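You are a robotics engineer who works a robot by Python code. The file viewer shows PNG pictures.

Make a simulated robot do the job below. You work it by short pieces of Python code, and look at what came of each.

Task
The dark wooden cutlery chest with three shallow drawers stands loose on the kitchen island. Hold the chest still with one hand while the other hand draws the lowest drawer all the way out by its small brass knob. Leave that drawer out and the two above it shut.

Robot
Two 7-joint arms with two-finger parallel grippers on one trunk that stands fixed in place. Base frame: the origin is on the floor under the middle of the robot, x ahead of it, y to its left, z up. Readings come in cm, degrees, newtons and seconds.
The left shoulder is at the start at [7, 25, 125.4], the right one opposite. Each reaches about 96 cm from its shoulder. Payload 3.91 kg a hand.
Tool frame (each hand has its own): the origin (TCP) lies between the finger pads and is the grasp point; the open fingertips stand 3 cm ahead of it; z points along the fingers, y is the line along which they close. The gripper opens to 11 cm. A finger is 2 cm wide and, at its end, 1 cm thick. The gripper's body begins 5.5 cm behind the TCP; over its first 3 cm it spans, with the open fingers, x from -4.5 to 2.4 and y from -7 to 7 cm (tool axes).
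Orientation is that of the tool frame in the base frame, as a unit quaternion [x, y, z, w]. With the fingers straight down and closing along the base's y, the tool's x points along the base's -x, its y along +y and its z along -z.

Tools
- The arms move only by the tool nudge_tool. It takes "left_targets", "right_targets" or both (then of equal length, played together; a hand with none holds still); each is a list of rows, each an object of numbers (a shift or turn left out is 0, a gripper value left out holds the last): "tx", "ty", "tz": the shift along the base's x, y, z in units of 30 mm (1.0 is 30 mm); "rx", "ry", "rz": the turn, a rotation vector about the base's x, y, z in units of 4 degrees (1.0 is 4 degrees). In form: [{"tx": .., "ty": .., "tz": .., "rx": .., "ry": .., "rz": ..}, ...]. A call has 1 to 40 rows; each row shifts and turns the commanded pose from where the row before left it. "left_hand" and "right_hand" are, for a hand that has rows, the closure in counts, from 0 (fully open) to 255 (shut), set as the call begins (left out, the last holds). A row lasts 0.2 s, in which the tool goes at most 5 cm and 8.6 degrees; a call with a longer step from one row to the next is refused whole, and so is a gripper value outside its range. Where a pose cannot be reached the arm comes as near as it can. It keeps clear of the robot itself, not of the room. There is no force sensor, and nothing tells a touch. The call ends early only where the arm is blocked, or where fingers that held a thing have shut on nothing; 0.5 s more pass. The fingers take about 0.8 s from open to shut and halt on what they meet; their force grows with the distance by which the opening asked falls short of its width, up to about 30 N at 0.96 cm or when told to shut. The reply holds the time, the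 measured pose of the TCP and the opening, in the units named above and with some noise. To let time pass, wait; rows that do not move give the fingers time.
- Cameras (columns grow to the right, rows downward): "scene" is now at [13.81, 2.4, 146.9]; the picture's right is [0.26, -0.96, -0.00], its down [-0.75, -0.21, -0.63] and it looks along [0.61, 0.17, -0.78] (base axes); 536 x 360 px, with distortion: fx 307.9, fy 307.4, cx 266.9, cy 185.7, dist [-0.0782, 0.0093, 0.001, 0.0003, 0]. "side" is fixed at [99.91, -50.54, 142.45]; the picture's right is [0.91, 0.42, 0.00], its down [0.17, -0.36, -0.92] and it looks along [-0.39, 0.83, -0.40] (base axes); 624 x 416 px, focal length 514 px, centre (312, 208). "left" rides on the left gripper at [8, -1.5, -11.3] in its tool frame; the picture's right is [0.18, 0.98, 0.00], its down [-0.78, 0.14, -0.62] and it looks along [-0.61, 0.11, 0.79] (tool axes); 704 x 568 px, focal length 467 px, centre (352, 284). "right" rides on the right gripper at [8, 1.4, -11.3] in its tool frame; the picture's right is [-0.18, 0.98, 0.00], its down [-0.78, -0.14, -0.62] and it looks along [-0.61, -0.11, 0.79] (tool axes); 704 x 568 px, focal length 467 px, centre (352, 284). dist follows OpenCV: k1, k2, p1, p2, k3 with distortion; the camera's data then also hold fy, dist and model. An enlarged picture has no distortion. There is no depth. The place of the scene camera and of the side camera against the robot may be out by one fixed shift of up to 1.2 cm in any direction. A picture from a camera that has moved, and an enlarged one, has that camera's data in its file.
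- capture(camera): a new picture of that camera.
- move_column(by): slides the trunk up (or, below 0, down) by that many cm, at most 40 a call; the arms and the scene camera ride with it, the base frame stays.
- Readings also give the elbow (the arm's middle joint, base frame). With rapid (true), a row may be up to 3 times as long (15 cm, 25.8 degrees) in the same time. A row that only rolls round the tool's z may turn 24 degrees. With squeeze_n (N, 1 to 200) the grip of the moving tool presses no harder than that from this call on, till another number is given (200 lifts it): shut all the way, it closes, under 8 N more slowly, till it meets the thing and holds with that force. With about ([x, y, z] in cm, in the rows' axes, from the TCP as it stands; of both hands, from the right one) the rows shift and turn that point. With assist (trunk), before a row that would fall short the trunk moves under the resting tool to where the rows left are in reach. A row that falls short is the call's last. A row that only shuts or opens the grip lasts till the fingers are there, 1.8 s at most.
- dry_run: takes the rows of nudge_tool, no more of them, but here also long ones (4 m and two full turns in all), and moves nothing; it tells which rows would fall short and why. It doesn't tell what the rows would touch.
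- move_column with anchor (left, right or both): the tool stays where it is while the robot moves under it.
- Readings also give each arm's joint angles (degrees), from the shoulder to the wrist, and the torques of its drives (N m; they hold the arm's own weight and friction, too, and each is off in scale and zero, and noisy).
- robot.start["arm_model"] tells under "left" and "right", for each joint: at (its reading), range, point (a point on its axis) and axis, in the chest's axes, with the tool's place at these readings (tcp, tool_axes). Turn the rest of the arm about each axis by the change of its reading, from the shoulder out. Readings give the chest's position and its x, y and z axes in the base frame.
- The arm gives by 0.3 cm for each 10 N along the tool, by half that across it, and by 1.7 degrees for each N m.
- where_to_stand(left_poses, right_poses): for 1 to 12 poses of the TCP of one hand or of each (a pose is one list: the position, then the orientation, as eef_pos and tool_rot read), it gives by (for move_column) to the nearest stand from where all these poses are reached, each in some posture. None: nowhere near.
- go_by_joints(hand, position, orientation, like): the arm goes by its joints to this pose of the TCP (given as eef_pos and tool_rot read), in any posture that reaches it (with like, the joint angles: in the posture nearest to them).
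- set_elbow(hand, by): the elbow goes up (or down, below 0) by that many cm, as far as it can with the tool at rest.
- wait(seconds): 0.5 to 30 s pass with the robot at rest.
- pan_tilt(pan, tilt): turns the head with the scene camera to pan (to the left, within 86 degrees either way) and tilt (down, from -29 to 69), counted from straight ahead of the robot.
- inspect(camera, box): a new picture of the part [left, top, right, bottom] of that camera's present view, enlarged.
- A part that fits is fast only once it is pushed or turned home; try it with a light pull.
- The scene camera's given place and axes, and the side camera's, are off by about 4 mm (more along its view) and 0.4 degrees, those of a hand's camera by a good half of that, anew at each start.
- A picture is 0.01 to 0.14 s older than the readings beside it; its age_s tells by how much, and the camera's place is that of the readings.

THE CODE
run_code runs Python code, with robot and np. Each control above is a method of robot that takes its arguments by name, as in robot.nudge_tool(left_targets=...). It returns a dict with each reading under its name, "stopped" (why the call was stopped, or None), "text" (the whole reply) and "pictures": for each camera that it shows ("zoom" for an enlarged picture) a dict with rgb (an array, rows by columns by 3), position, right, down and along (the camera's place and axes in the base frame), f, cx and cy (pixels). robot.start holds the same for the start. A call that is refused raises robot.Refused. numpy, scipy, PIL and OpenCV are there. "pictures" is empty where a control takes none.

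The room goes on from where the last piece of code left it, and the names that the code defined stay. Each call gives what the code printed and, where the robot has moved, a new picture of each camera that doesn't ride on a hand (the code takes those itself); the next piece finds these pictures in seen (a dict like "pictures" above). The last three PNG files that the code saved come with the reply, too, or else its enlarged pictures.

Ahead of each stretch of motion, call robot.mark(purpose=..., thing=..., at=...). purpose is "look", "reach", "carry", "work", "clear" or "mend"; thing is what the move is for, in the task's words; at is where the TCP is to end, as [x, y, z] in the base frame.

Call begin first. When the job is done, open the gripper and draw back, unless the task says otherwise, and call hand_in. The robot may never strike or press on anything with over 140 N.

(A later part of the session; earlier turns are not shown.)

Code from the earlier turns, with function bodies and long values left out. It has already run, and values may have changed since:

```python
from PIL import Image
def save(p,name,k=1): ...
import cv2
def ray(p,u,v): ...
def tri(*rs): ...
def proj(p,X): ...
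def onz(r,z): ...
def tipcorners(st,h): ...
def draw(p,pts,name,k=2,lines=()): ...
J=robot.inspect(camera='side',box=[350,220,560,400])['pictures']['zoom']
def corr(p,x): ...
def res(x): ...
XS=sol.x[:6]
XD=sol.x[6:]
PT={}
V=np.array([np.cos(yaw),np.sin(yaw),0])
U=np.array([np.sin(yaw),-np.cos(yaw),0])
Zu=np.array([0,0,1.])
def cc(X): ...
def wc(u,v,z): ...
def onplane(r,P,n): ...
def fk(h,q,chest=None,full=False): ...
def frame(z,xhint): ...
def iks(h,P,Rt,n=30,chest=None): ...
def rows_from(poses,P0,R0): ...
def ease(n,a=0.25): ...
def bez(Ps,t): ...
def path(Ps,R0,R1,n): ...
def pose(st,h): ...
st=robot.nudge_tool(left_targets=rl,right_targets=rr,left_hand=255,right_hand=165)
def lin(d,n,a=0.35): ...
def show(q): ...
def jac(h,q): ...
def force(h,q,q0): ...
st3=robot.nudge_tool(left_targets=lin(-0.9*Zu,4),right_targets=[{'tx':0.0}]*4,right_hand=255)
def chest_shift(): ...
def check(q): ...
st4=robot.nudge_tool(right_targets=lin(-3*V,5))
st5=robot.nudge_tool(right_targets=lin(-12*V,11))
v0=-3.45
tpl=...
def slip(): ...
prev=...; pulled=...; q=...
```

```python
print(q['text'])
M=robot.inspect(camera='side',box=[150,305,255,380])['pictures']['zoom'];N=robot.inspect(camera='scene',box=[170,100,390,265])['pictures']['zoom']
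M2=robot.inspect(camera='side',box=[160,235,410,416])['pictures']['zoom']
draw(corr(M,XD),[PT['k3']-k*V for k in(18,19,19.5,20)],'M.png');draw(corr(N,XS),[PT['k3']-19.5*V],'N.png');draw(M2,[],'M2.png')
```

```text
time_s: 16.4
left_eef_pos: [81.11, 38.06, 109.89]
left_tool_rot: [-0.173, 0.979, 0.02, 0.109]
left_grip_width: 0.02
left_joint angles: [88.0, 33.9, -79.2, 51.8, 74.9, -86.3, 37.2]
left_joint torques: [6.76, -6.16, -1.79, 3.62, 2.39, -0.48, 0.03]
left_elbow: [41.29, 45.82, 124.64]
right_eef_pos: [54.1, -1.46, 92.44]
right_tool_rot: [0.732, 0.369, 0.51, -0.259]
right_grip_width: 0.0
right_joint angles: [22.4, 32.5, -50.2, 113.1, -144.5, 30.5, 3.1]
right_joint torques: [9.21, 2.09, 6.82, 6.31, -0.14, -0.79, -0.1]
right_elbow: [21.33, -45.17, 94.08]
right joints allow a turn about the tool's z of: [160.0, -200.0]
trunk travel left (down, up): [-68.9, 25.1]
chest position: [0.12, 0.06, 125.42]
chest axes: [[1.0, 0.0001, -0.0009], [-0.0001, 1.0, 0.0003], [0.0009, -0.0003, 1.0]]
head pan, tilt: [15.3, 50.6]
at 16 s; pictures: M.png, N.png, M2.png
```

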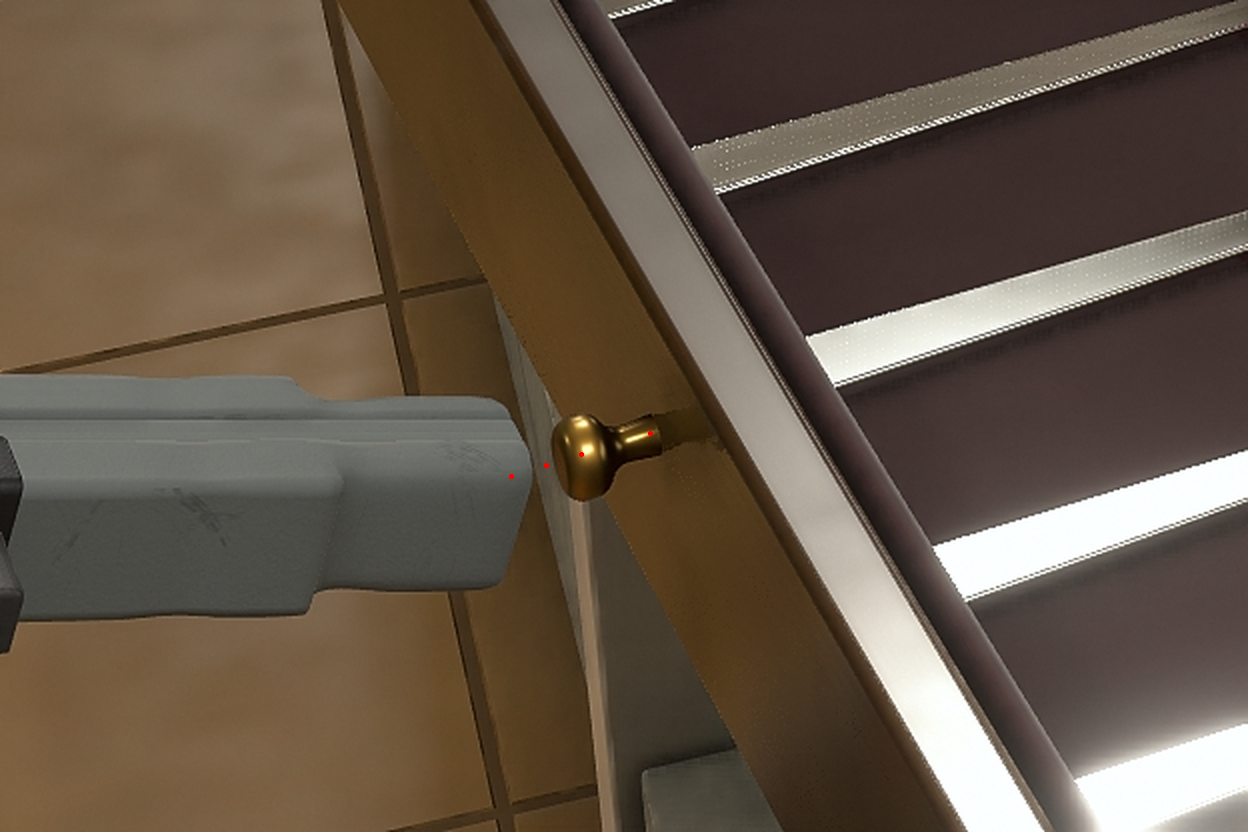

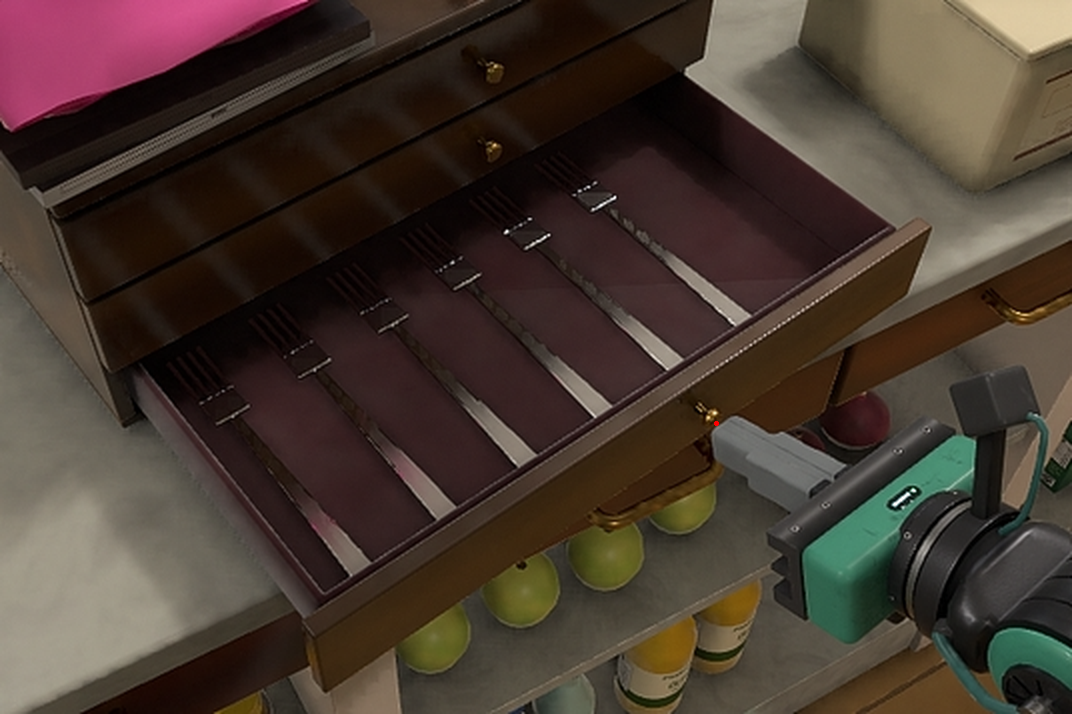

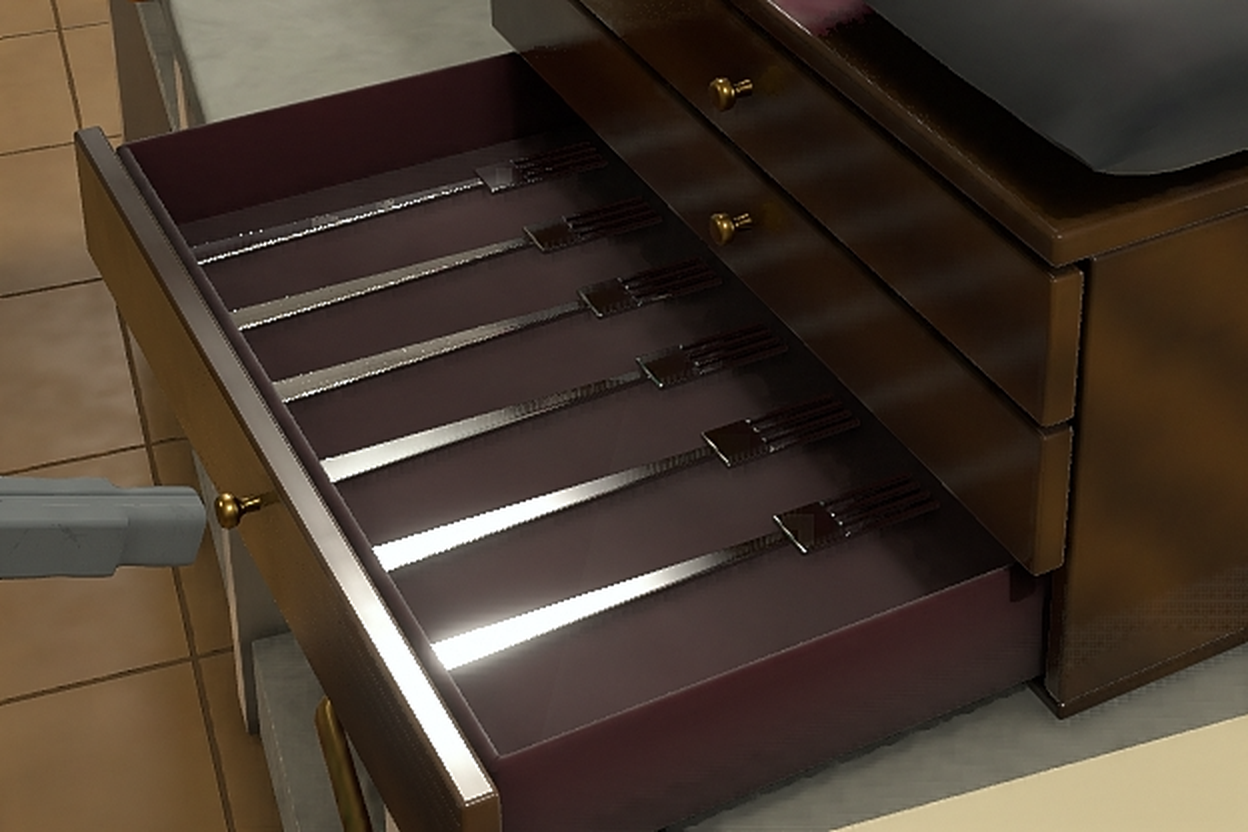

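```python
robot.mark(purpose='mend',thing='brass knob of the lowest drawer, gripped anew after it slipped',at=[float(x) for x in pose(q,'right')[0]+1.75*V])
s6=robot.nudge_tool(right_targets=[{'tx':0.0}]+lin(1.75*V+0.05*U,4),right_hand=185)
check(s6);print(slip())
M=robot.inspect(camera='side',box=[150,305,255,380])['pictures']['zoom'];draw(corr(M,XD),[PT['k3']-k*V for k in(18,19,19.5,20)],'M.png')
```

```text
t 18.7 stopped None trunk [0.15, 0.04, 125.39]
left [ 22.46  23.73 109.89] tip [ 22.83  24.28 106.96] rot err [ 0.23 -0.78  0.04] w 0.02 
  q [88.0, 34.0, -79.1, 51.9, 75.0, -86.3, 37.2] tau [6.53, -4.48, -1.89, 2.75, 2.03, -0.63, 0.03] elbow [41.28, 45.89, 124.52]
right [ 24.27 -22.68  92.56] tip [ 24.27 -19.86  91.53] rot err [-0.01  0.16  0.09] w 2.99 
  q [24.0, 30.6, -51.0, 111.4, -145.1, 31.1, 3.5] tau [9.67, 2.12, 6.26, 5.96, -0.24, -0.82, -0.14] elbow [22.28, -44.03, 93.49]
F left [  0.48  -4.2  -29.4 ] F right [  1.52 -20.2   -0.86] chest shift px (~14/cm) [(-0.25, 0.0, 0.99), (-0.5, 0.0, 0.97)]
(-4, 0.98)
at 19 s; pictures: scene, side, g.png, M.png
```

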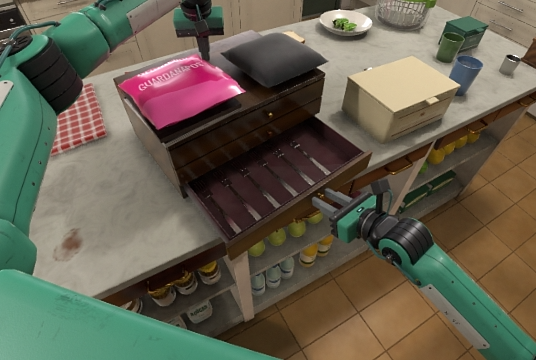

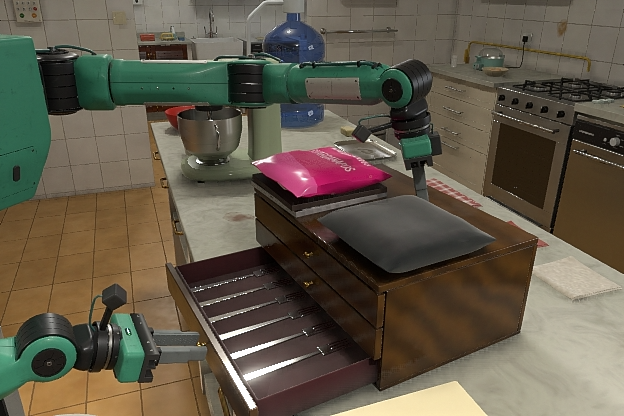

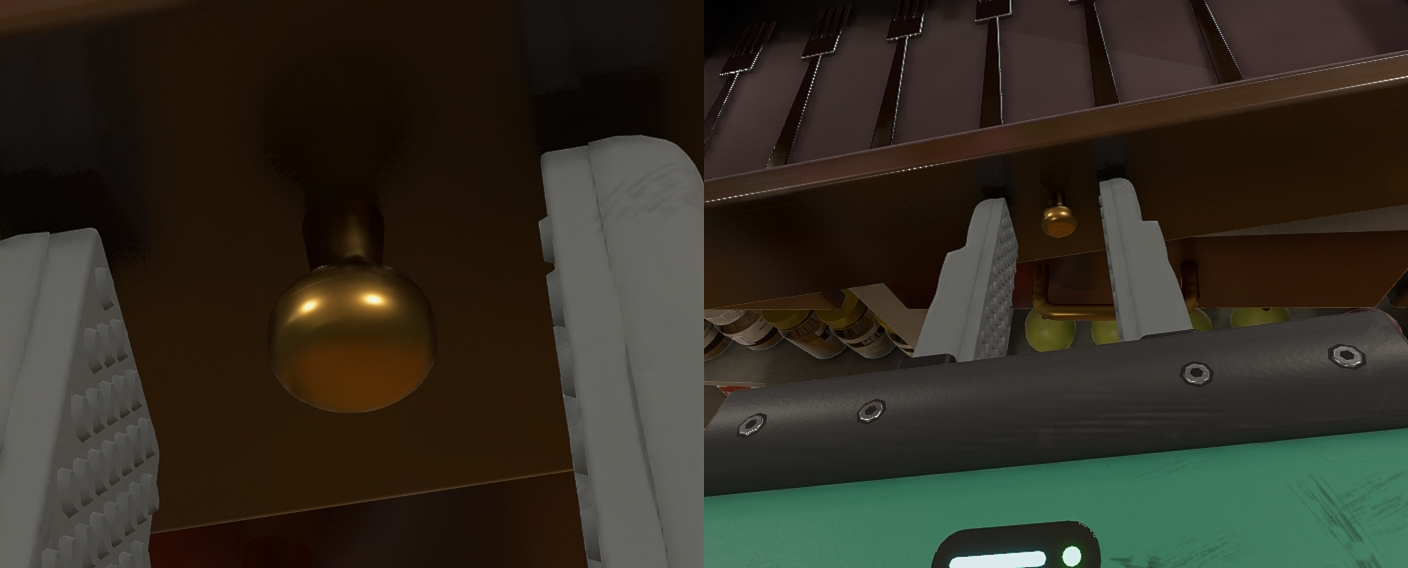

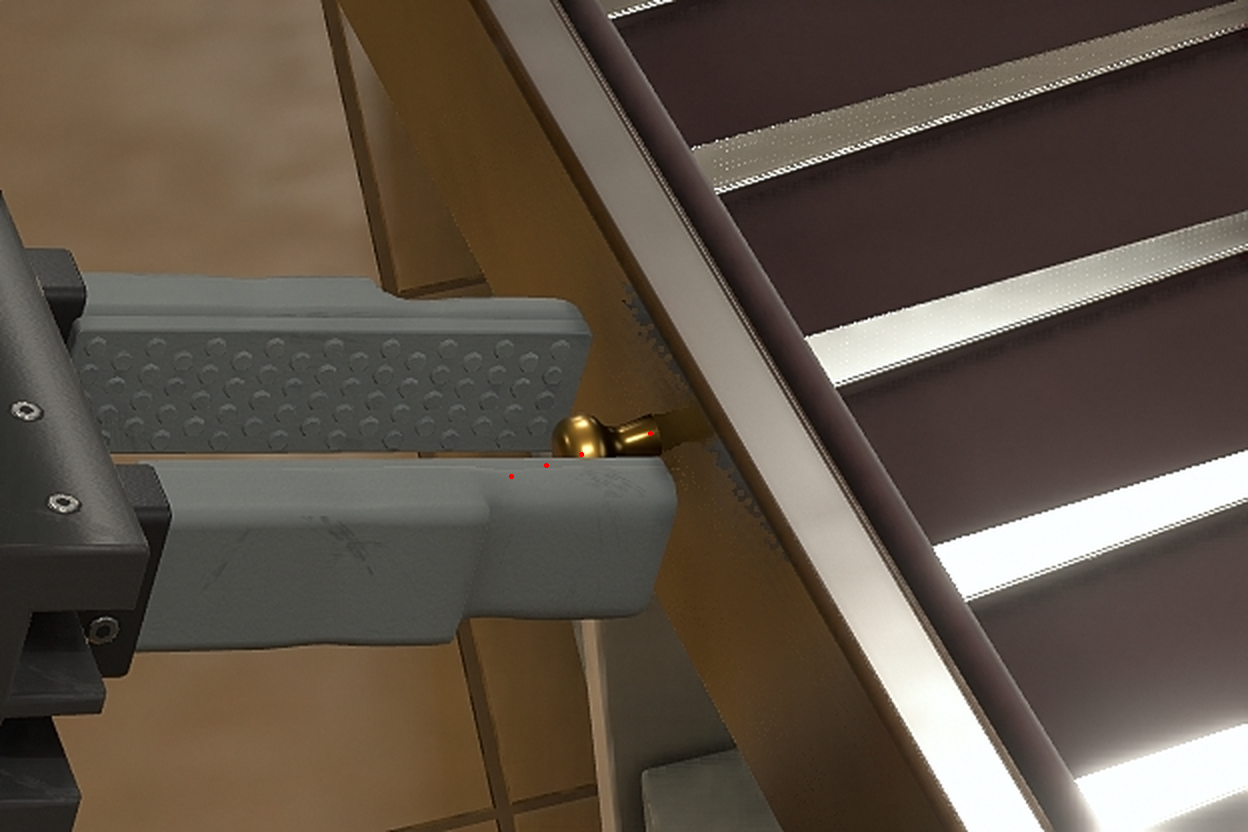

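```python
BOX=[150,245,255,315]
P0=robot.inspect(camera='side',box=BOX)['pictures']['zoom']
cpt=wc(0,-19.0+0.4,94.15);uv=proj(corr(P0,XD),cpt);duv=proj(corr(P0,XD),cpt-V)-uv
def drawer_out():
    p=robot.inspect(camera='side',box=BOX)['pictures']['zoom']
    g0=P0['rgb'].astype(np.float32);g1=p['rgb'].astype(np.float32)
    c=wc(10,-19.0+0.6,94.15);a=proj(corr(P0,XD),c);d=proj(corr(P0,XD),c-V)-a
    T=cv2.getRectSubPix(g0,(50,60),tuple(map(float,a)))
    ks=np.arange(-1,3,.02);e=[np.abs(cv2.getRectSubPix(g1,(50,60),tuple(map(float,a+k*d)))-T).mean() for k in ks]
    return round(19+ks[int(np.argmin(e))],2),round(float(min(e)),1)
print(drawer_out())
s7=robot.nudge_tool(right_targets=[{'tx':0.0}],right_hand=255);show(s7);print(drawer_out(),slip())
if 0.9<s7['right_grip_width']<1.4:
    robot.mark(purpose='work',thing='lowest drawer, drawn lightly against its end stop',at=[float(x) for x in pose(s7,'right')[0]-0.9*V])
    s8=robot.nudge_tool(right_targets=lin(-0.9*V,3))
    check(s8);print(drawer_out(),slip(),force('right',s8,s7))
```

```text
(np.float64(19.0), 0.6)
t 19.2 stopped None trunk [0.15, -0.14, 125.3]
left [ 22.47  23.73 109.89] tip [ 22.84  24.29 106.96] rot err [ 0.23 -0.78  0.04] w 0.02 
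  q [88.0, 34.0, -79.1, 52.0, 75.0, -86.3, 37.2] tau [6.69, -4.14, -1.72, 3.43, 2.14, -0.57, 0.11] elbow [41.18, 45.89, 124.6]
right [ 24.37 -22.58  92.53] tip [ 24.37 -19.77  91.5 ] rot err [-0.1   0.11  0.03] w 1.17 
  q [24.0, 30.6, -50.9, 111.4, -145.2, 31.1, 3.5] tau [9.26, 1.19, 5.6, 6.77, 0.18, -0.89, -0.11] elbow [22.28, -44.03, 93.49]
(np.float64(19.0), 1.3) (-4, 0.98)
t 20.1 stopped None trunk [0.17, -0.13, 125.3]
left [ 22.47  23.73 109.89] tip [ 22.84  24.28 106.96] rot err [ 0.1  -0.69  0.03] w 0.02 
  q [88.0, 34.1, -79.1, 52.0, 75.0, -86.4, 37.2] tau [6.91, -4.74, -2.57, 3.15, 2.16, -0.54, 0.17] elbow [41.18, 45.89, 124.6]
right [ 24.31 -23.39  92.52] tip [ 24.31 -20.57  91.49] rot err [0.03 0.07 0.06] w 1.17 
  q [23.1, 31.6, -50.5, 112.5, -145.1, 30.8, 3.6] tau [8.89, 1.48, 4.87, 7.1, 0.37, -0.82, -0.09] elbow [21.6, -44.98, 93.65]
F left [  0.32  -4.85 -29.18] F right [ -1.49 -21.91  -0.47] chest shift px (~14/cm) [(-0.25, 0.0, 0.99), (-0.5, 0.0, 0.97)]
(np.float64(19.86), 2.3) (-4, 0.98) [-1.05 -1.63  0.01]
at 20 s; pictures: scene, side, g.png
```

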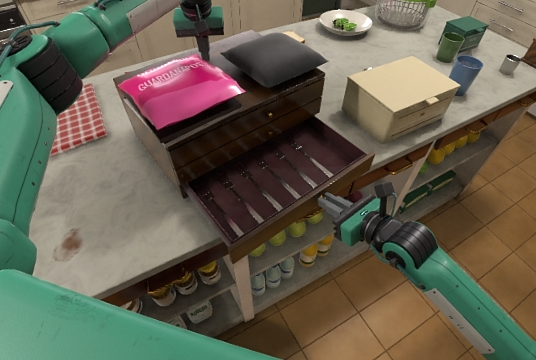

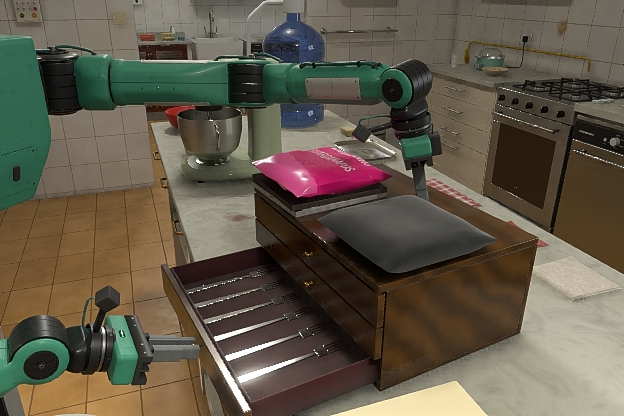

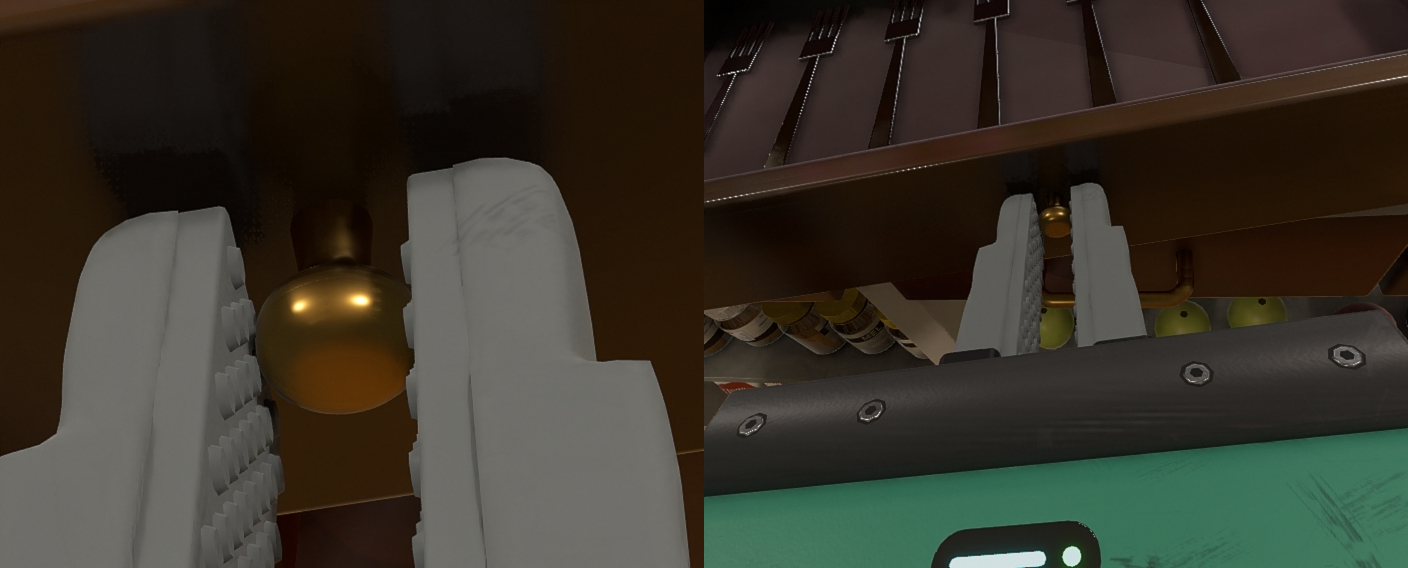

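```python
robot.mark(purpose='work',thing='lowest drawer, drawn lightly against its end stop',at=[float(x) for x in pose(s8,'right')[0]-0.4*V])
s9=robot.nudge_tool(right_targets=lin(-0.4*V,2))
check(s9);print(drawer_out(),slip(),force('right',s9,s7))
```

```text
t 20.8 stopped None trunk [0.23, 0.15, 125.37]
left [ 22.47  23.74 109.89] tip [ 22.83  24.28 106.96] rot err [-0.04 -0.6   0.13] w 0.02 
  q [88.0, 34.1, -79.1, 52.1, 75.1, -86.5, 37.3] tau [6.54, -3.7, -2.23, 2.5, 1.5, -0.52, 0.07] elbow [41.18, 45.89, 124.6]
right [ 24.3  -23.39  92.52] tip [ 24.31 -20.57  91.5 ] rot err [ 0.08 -0.08 -0.07] w 1.17 
  q [22.9, 31.8, -50.4, 112.5, -145.1, 30.5, 3.5] tau [6.94, 4.93, 5.7, 7.41, 0.39, -0.4, -0.19] elbow [21.6, -44.98, 93.65]
F left [  0.36  -2.9  -29.66] F right [ -1.34 -33.32   0.93] chest shift px (~14/cm) [(-0.25, 0.0, 0.99), (-0.5, 0.0, 0.97)]
(np.float64(19.86), 2.3) (-4, 0.98) [ -0.85 -13.     1.35]
at 21 s; pictures: scene, side, g.png
```

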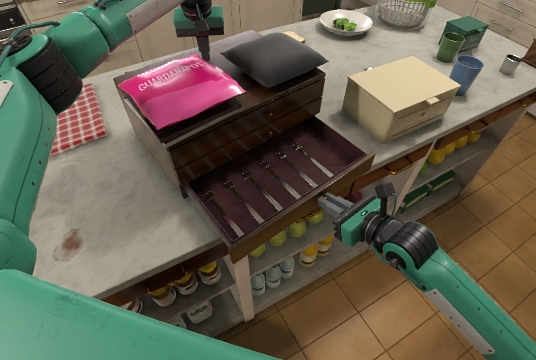

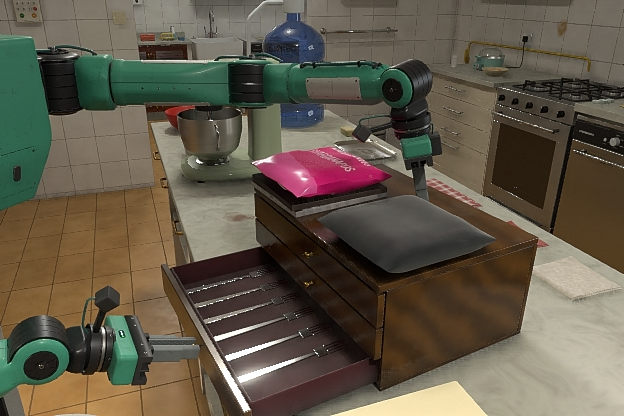

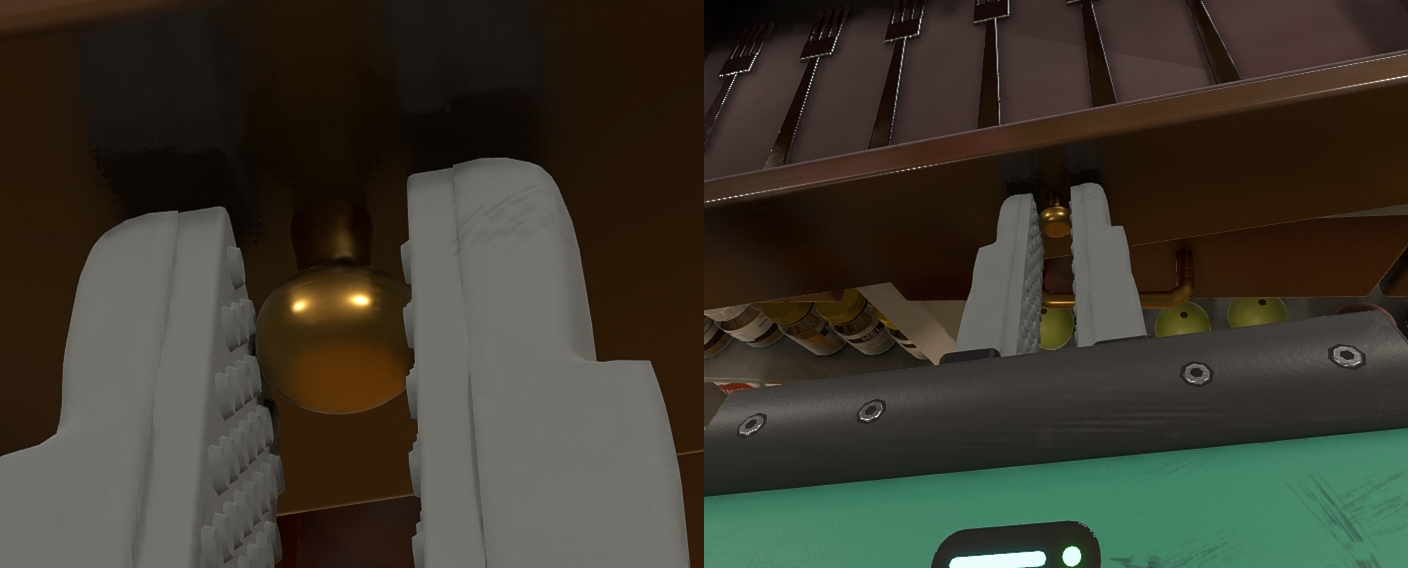

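```python
Z0=[{'tx':0.0}]
dR=-9*V+4*Zu
robot.mark(purpose='clear',thing='brass knob of the lowest drawer, then the top of the chest',at=[float(x) for x in pose(s9,'right')[0]+dR])
s10=robot.nudge_tool(right_targets=Z0*3+lin(dR,7),left_targets=Z0*4+lin(10*Zu,6),right_hand=0)
print(s10['stopped'],cc(s10['left_eef_pos']))
if not s10['stopped'] and s10['left_eef_pos'][2]>117:
    dL=np.array([-5.,2,7])
    robot.mark(purpose='clear',thing='cutlery chest',at=[float(x) for x in pose(s10,'left')[0]+dL])
    s10=robot.nudge_tool(left_targets=lin(dL,5),left_hand=0)
show(s10);print(drawer_out(),chest_shift())
M2=robot.inspect(camera='side',box=[140,130,560,416])['pictures']['zoom']
draw(corr(M2,XD),[PT[k] for k in('k1','k2','TFR','TBR','pinkFL','pinkFR','pinkBR','blackFL','blackFR')]+[PT['k3']-19.86*V],'M2.png')
```

```text
None [ 22.42  23.63 118.13]
t 26.3 stopped None trunk [0.39, -0.01, 125.2]
left [ 17.05  22.35 125.2 ] tip [ 17.41  22.88 122.27] rot err [ 0.16 -0.33 -0.07] w 11.02 
  q [99.3, 39.6, -75.8, 60.1, 77.8, -101.3, 38.3] tau [25.02, -3.45, 11.3, 2.25, 0.01, 0.41, -0.02] elbow [38.66, 49.26, 131.17]
right [ 24.31 -32.83  96.49] tip [ 24.32 -30.01  95.46] rot err [ 0.09  0.18 -0.29] w 10.98 
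  q [16.7, 46.2, -45.1, 126.9, -142.1, 29.8, 7.1] tau [7.38, 5.15, 6.39, 5.74, -0.22, -0.87, -0.1] elbow [16.6, -52.93, 97.98]
(np.float64(19.86), 2.3) [(-0.25, 0.0, 0.99), (-0.5, 0.0, 0.96)]
at 26 s; pictures: scene, side, M2.png
```

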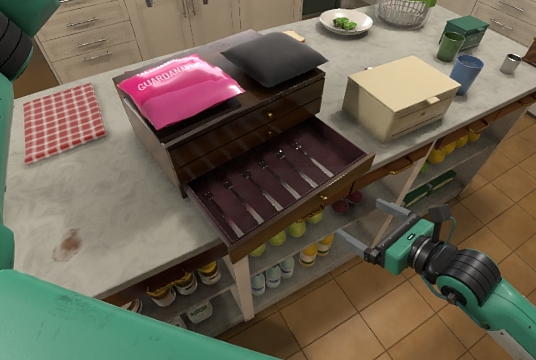

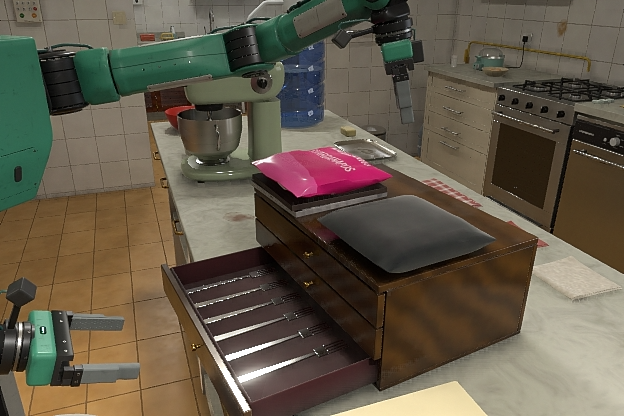

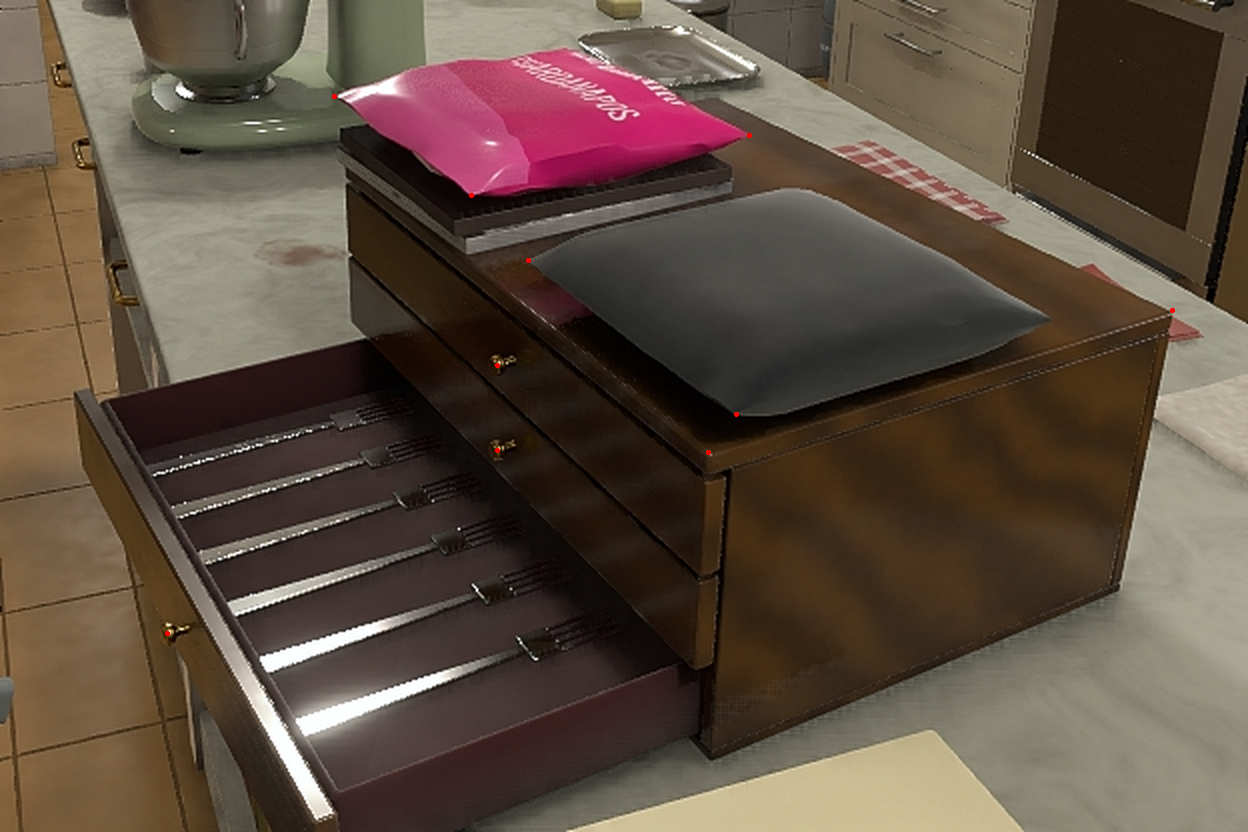

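Request:
hand_in()

```text
Handed in.
```

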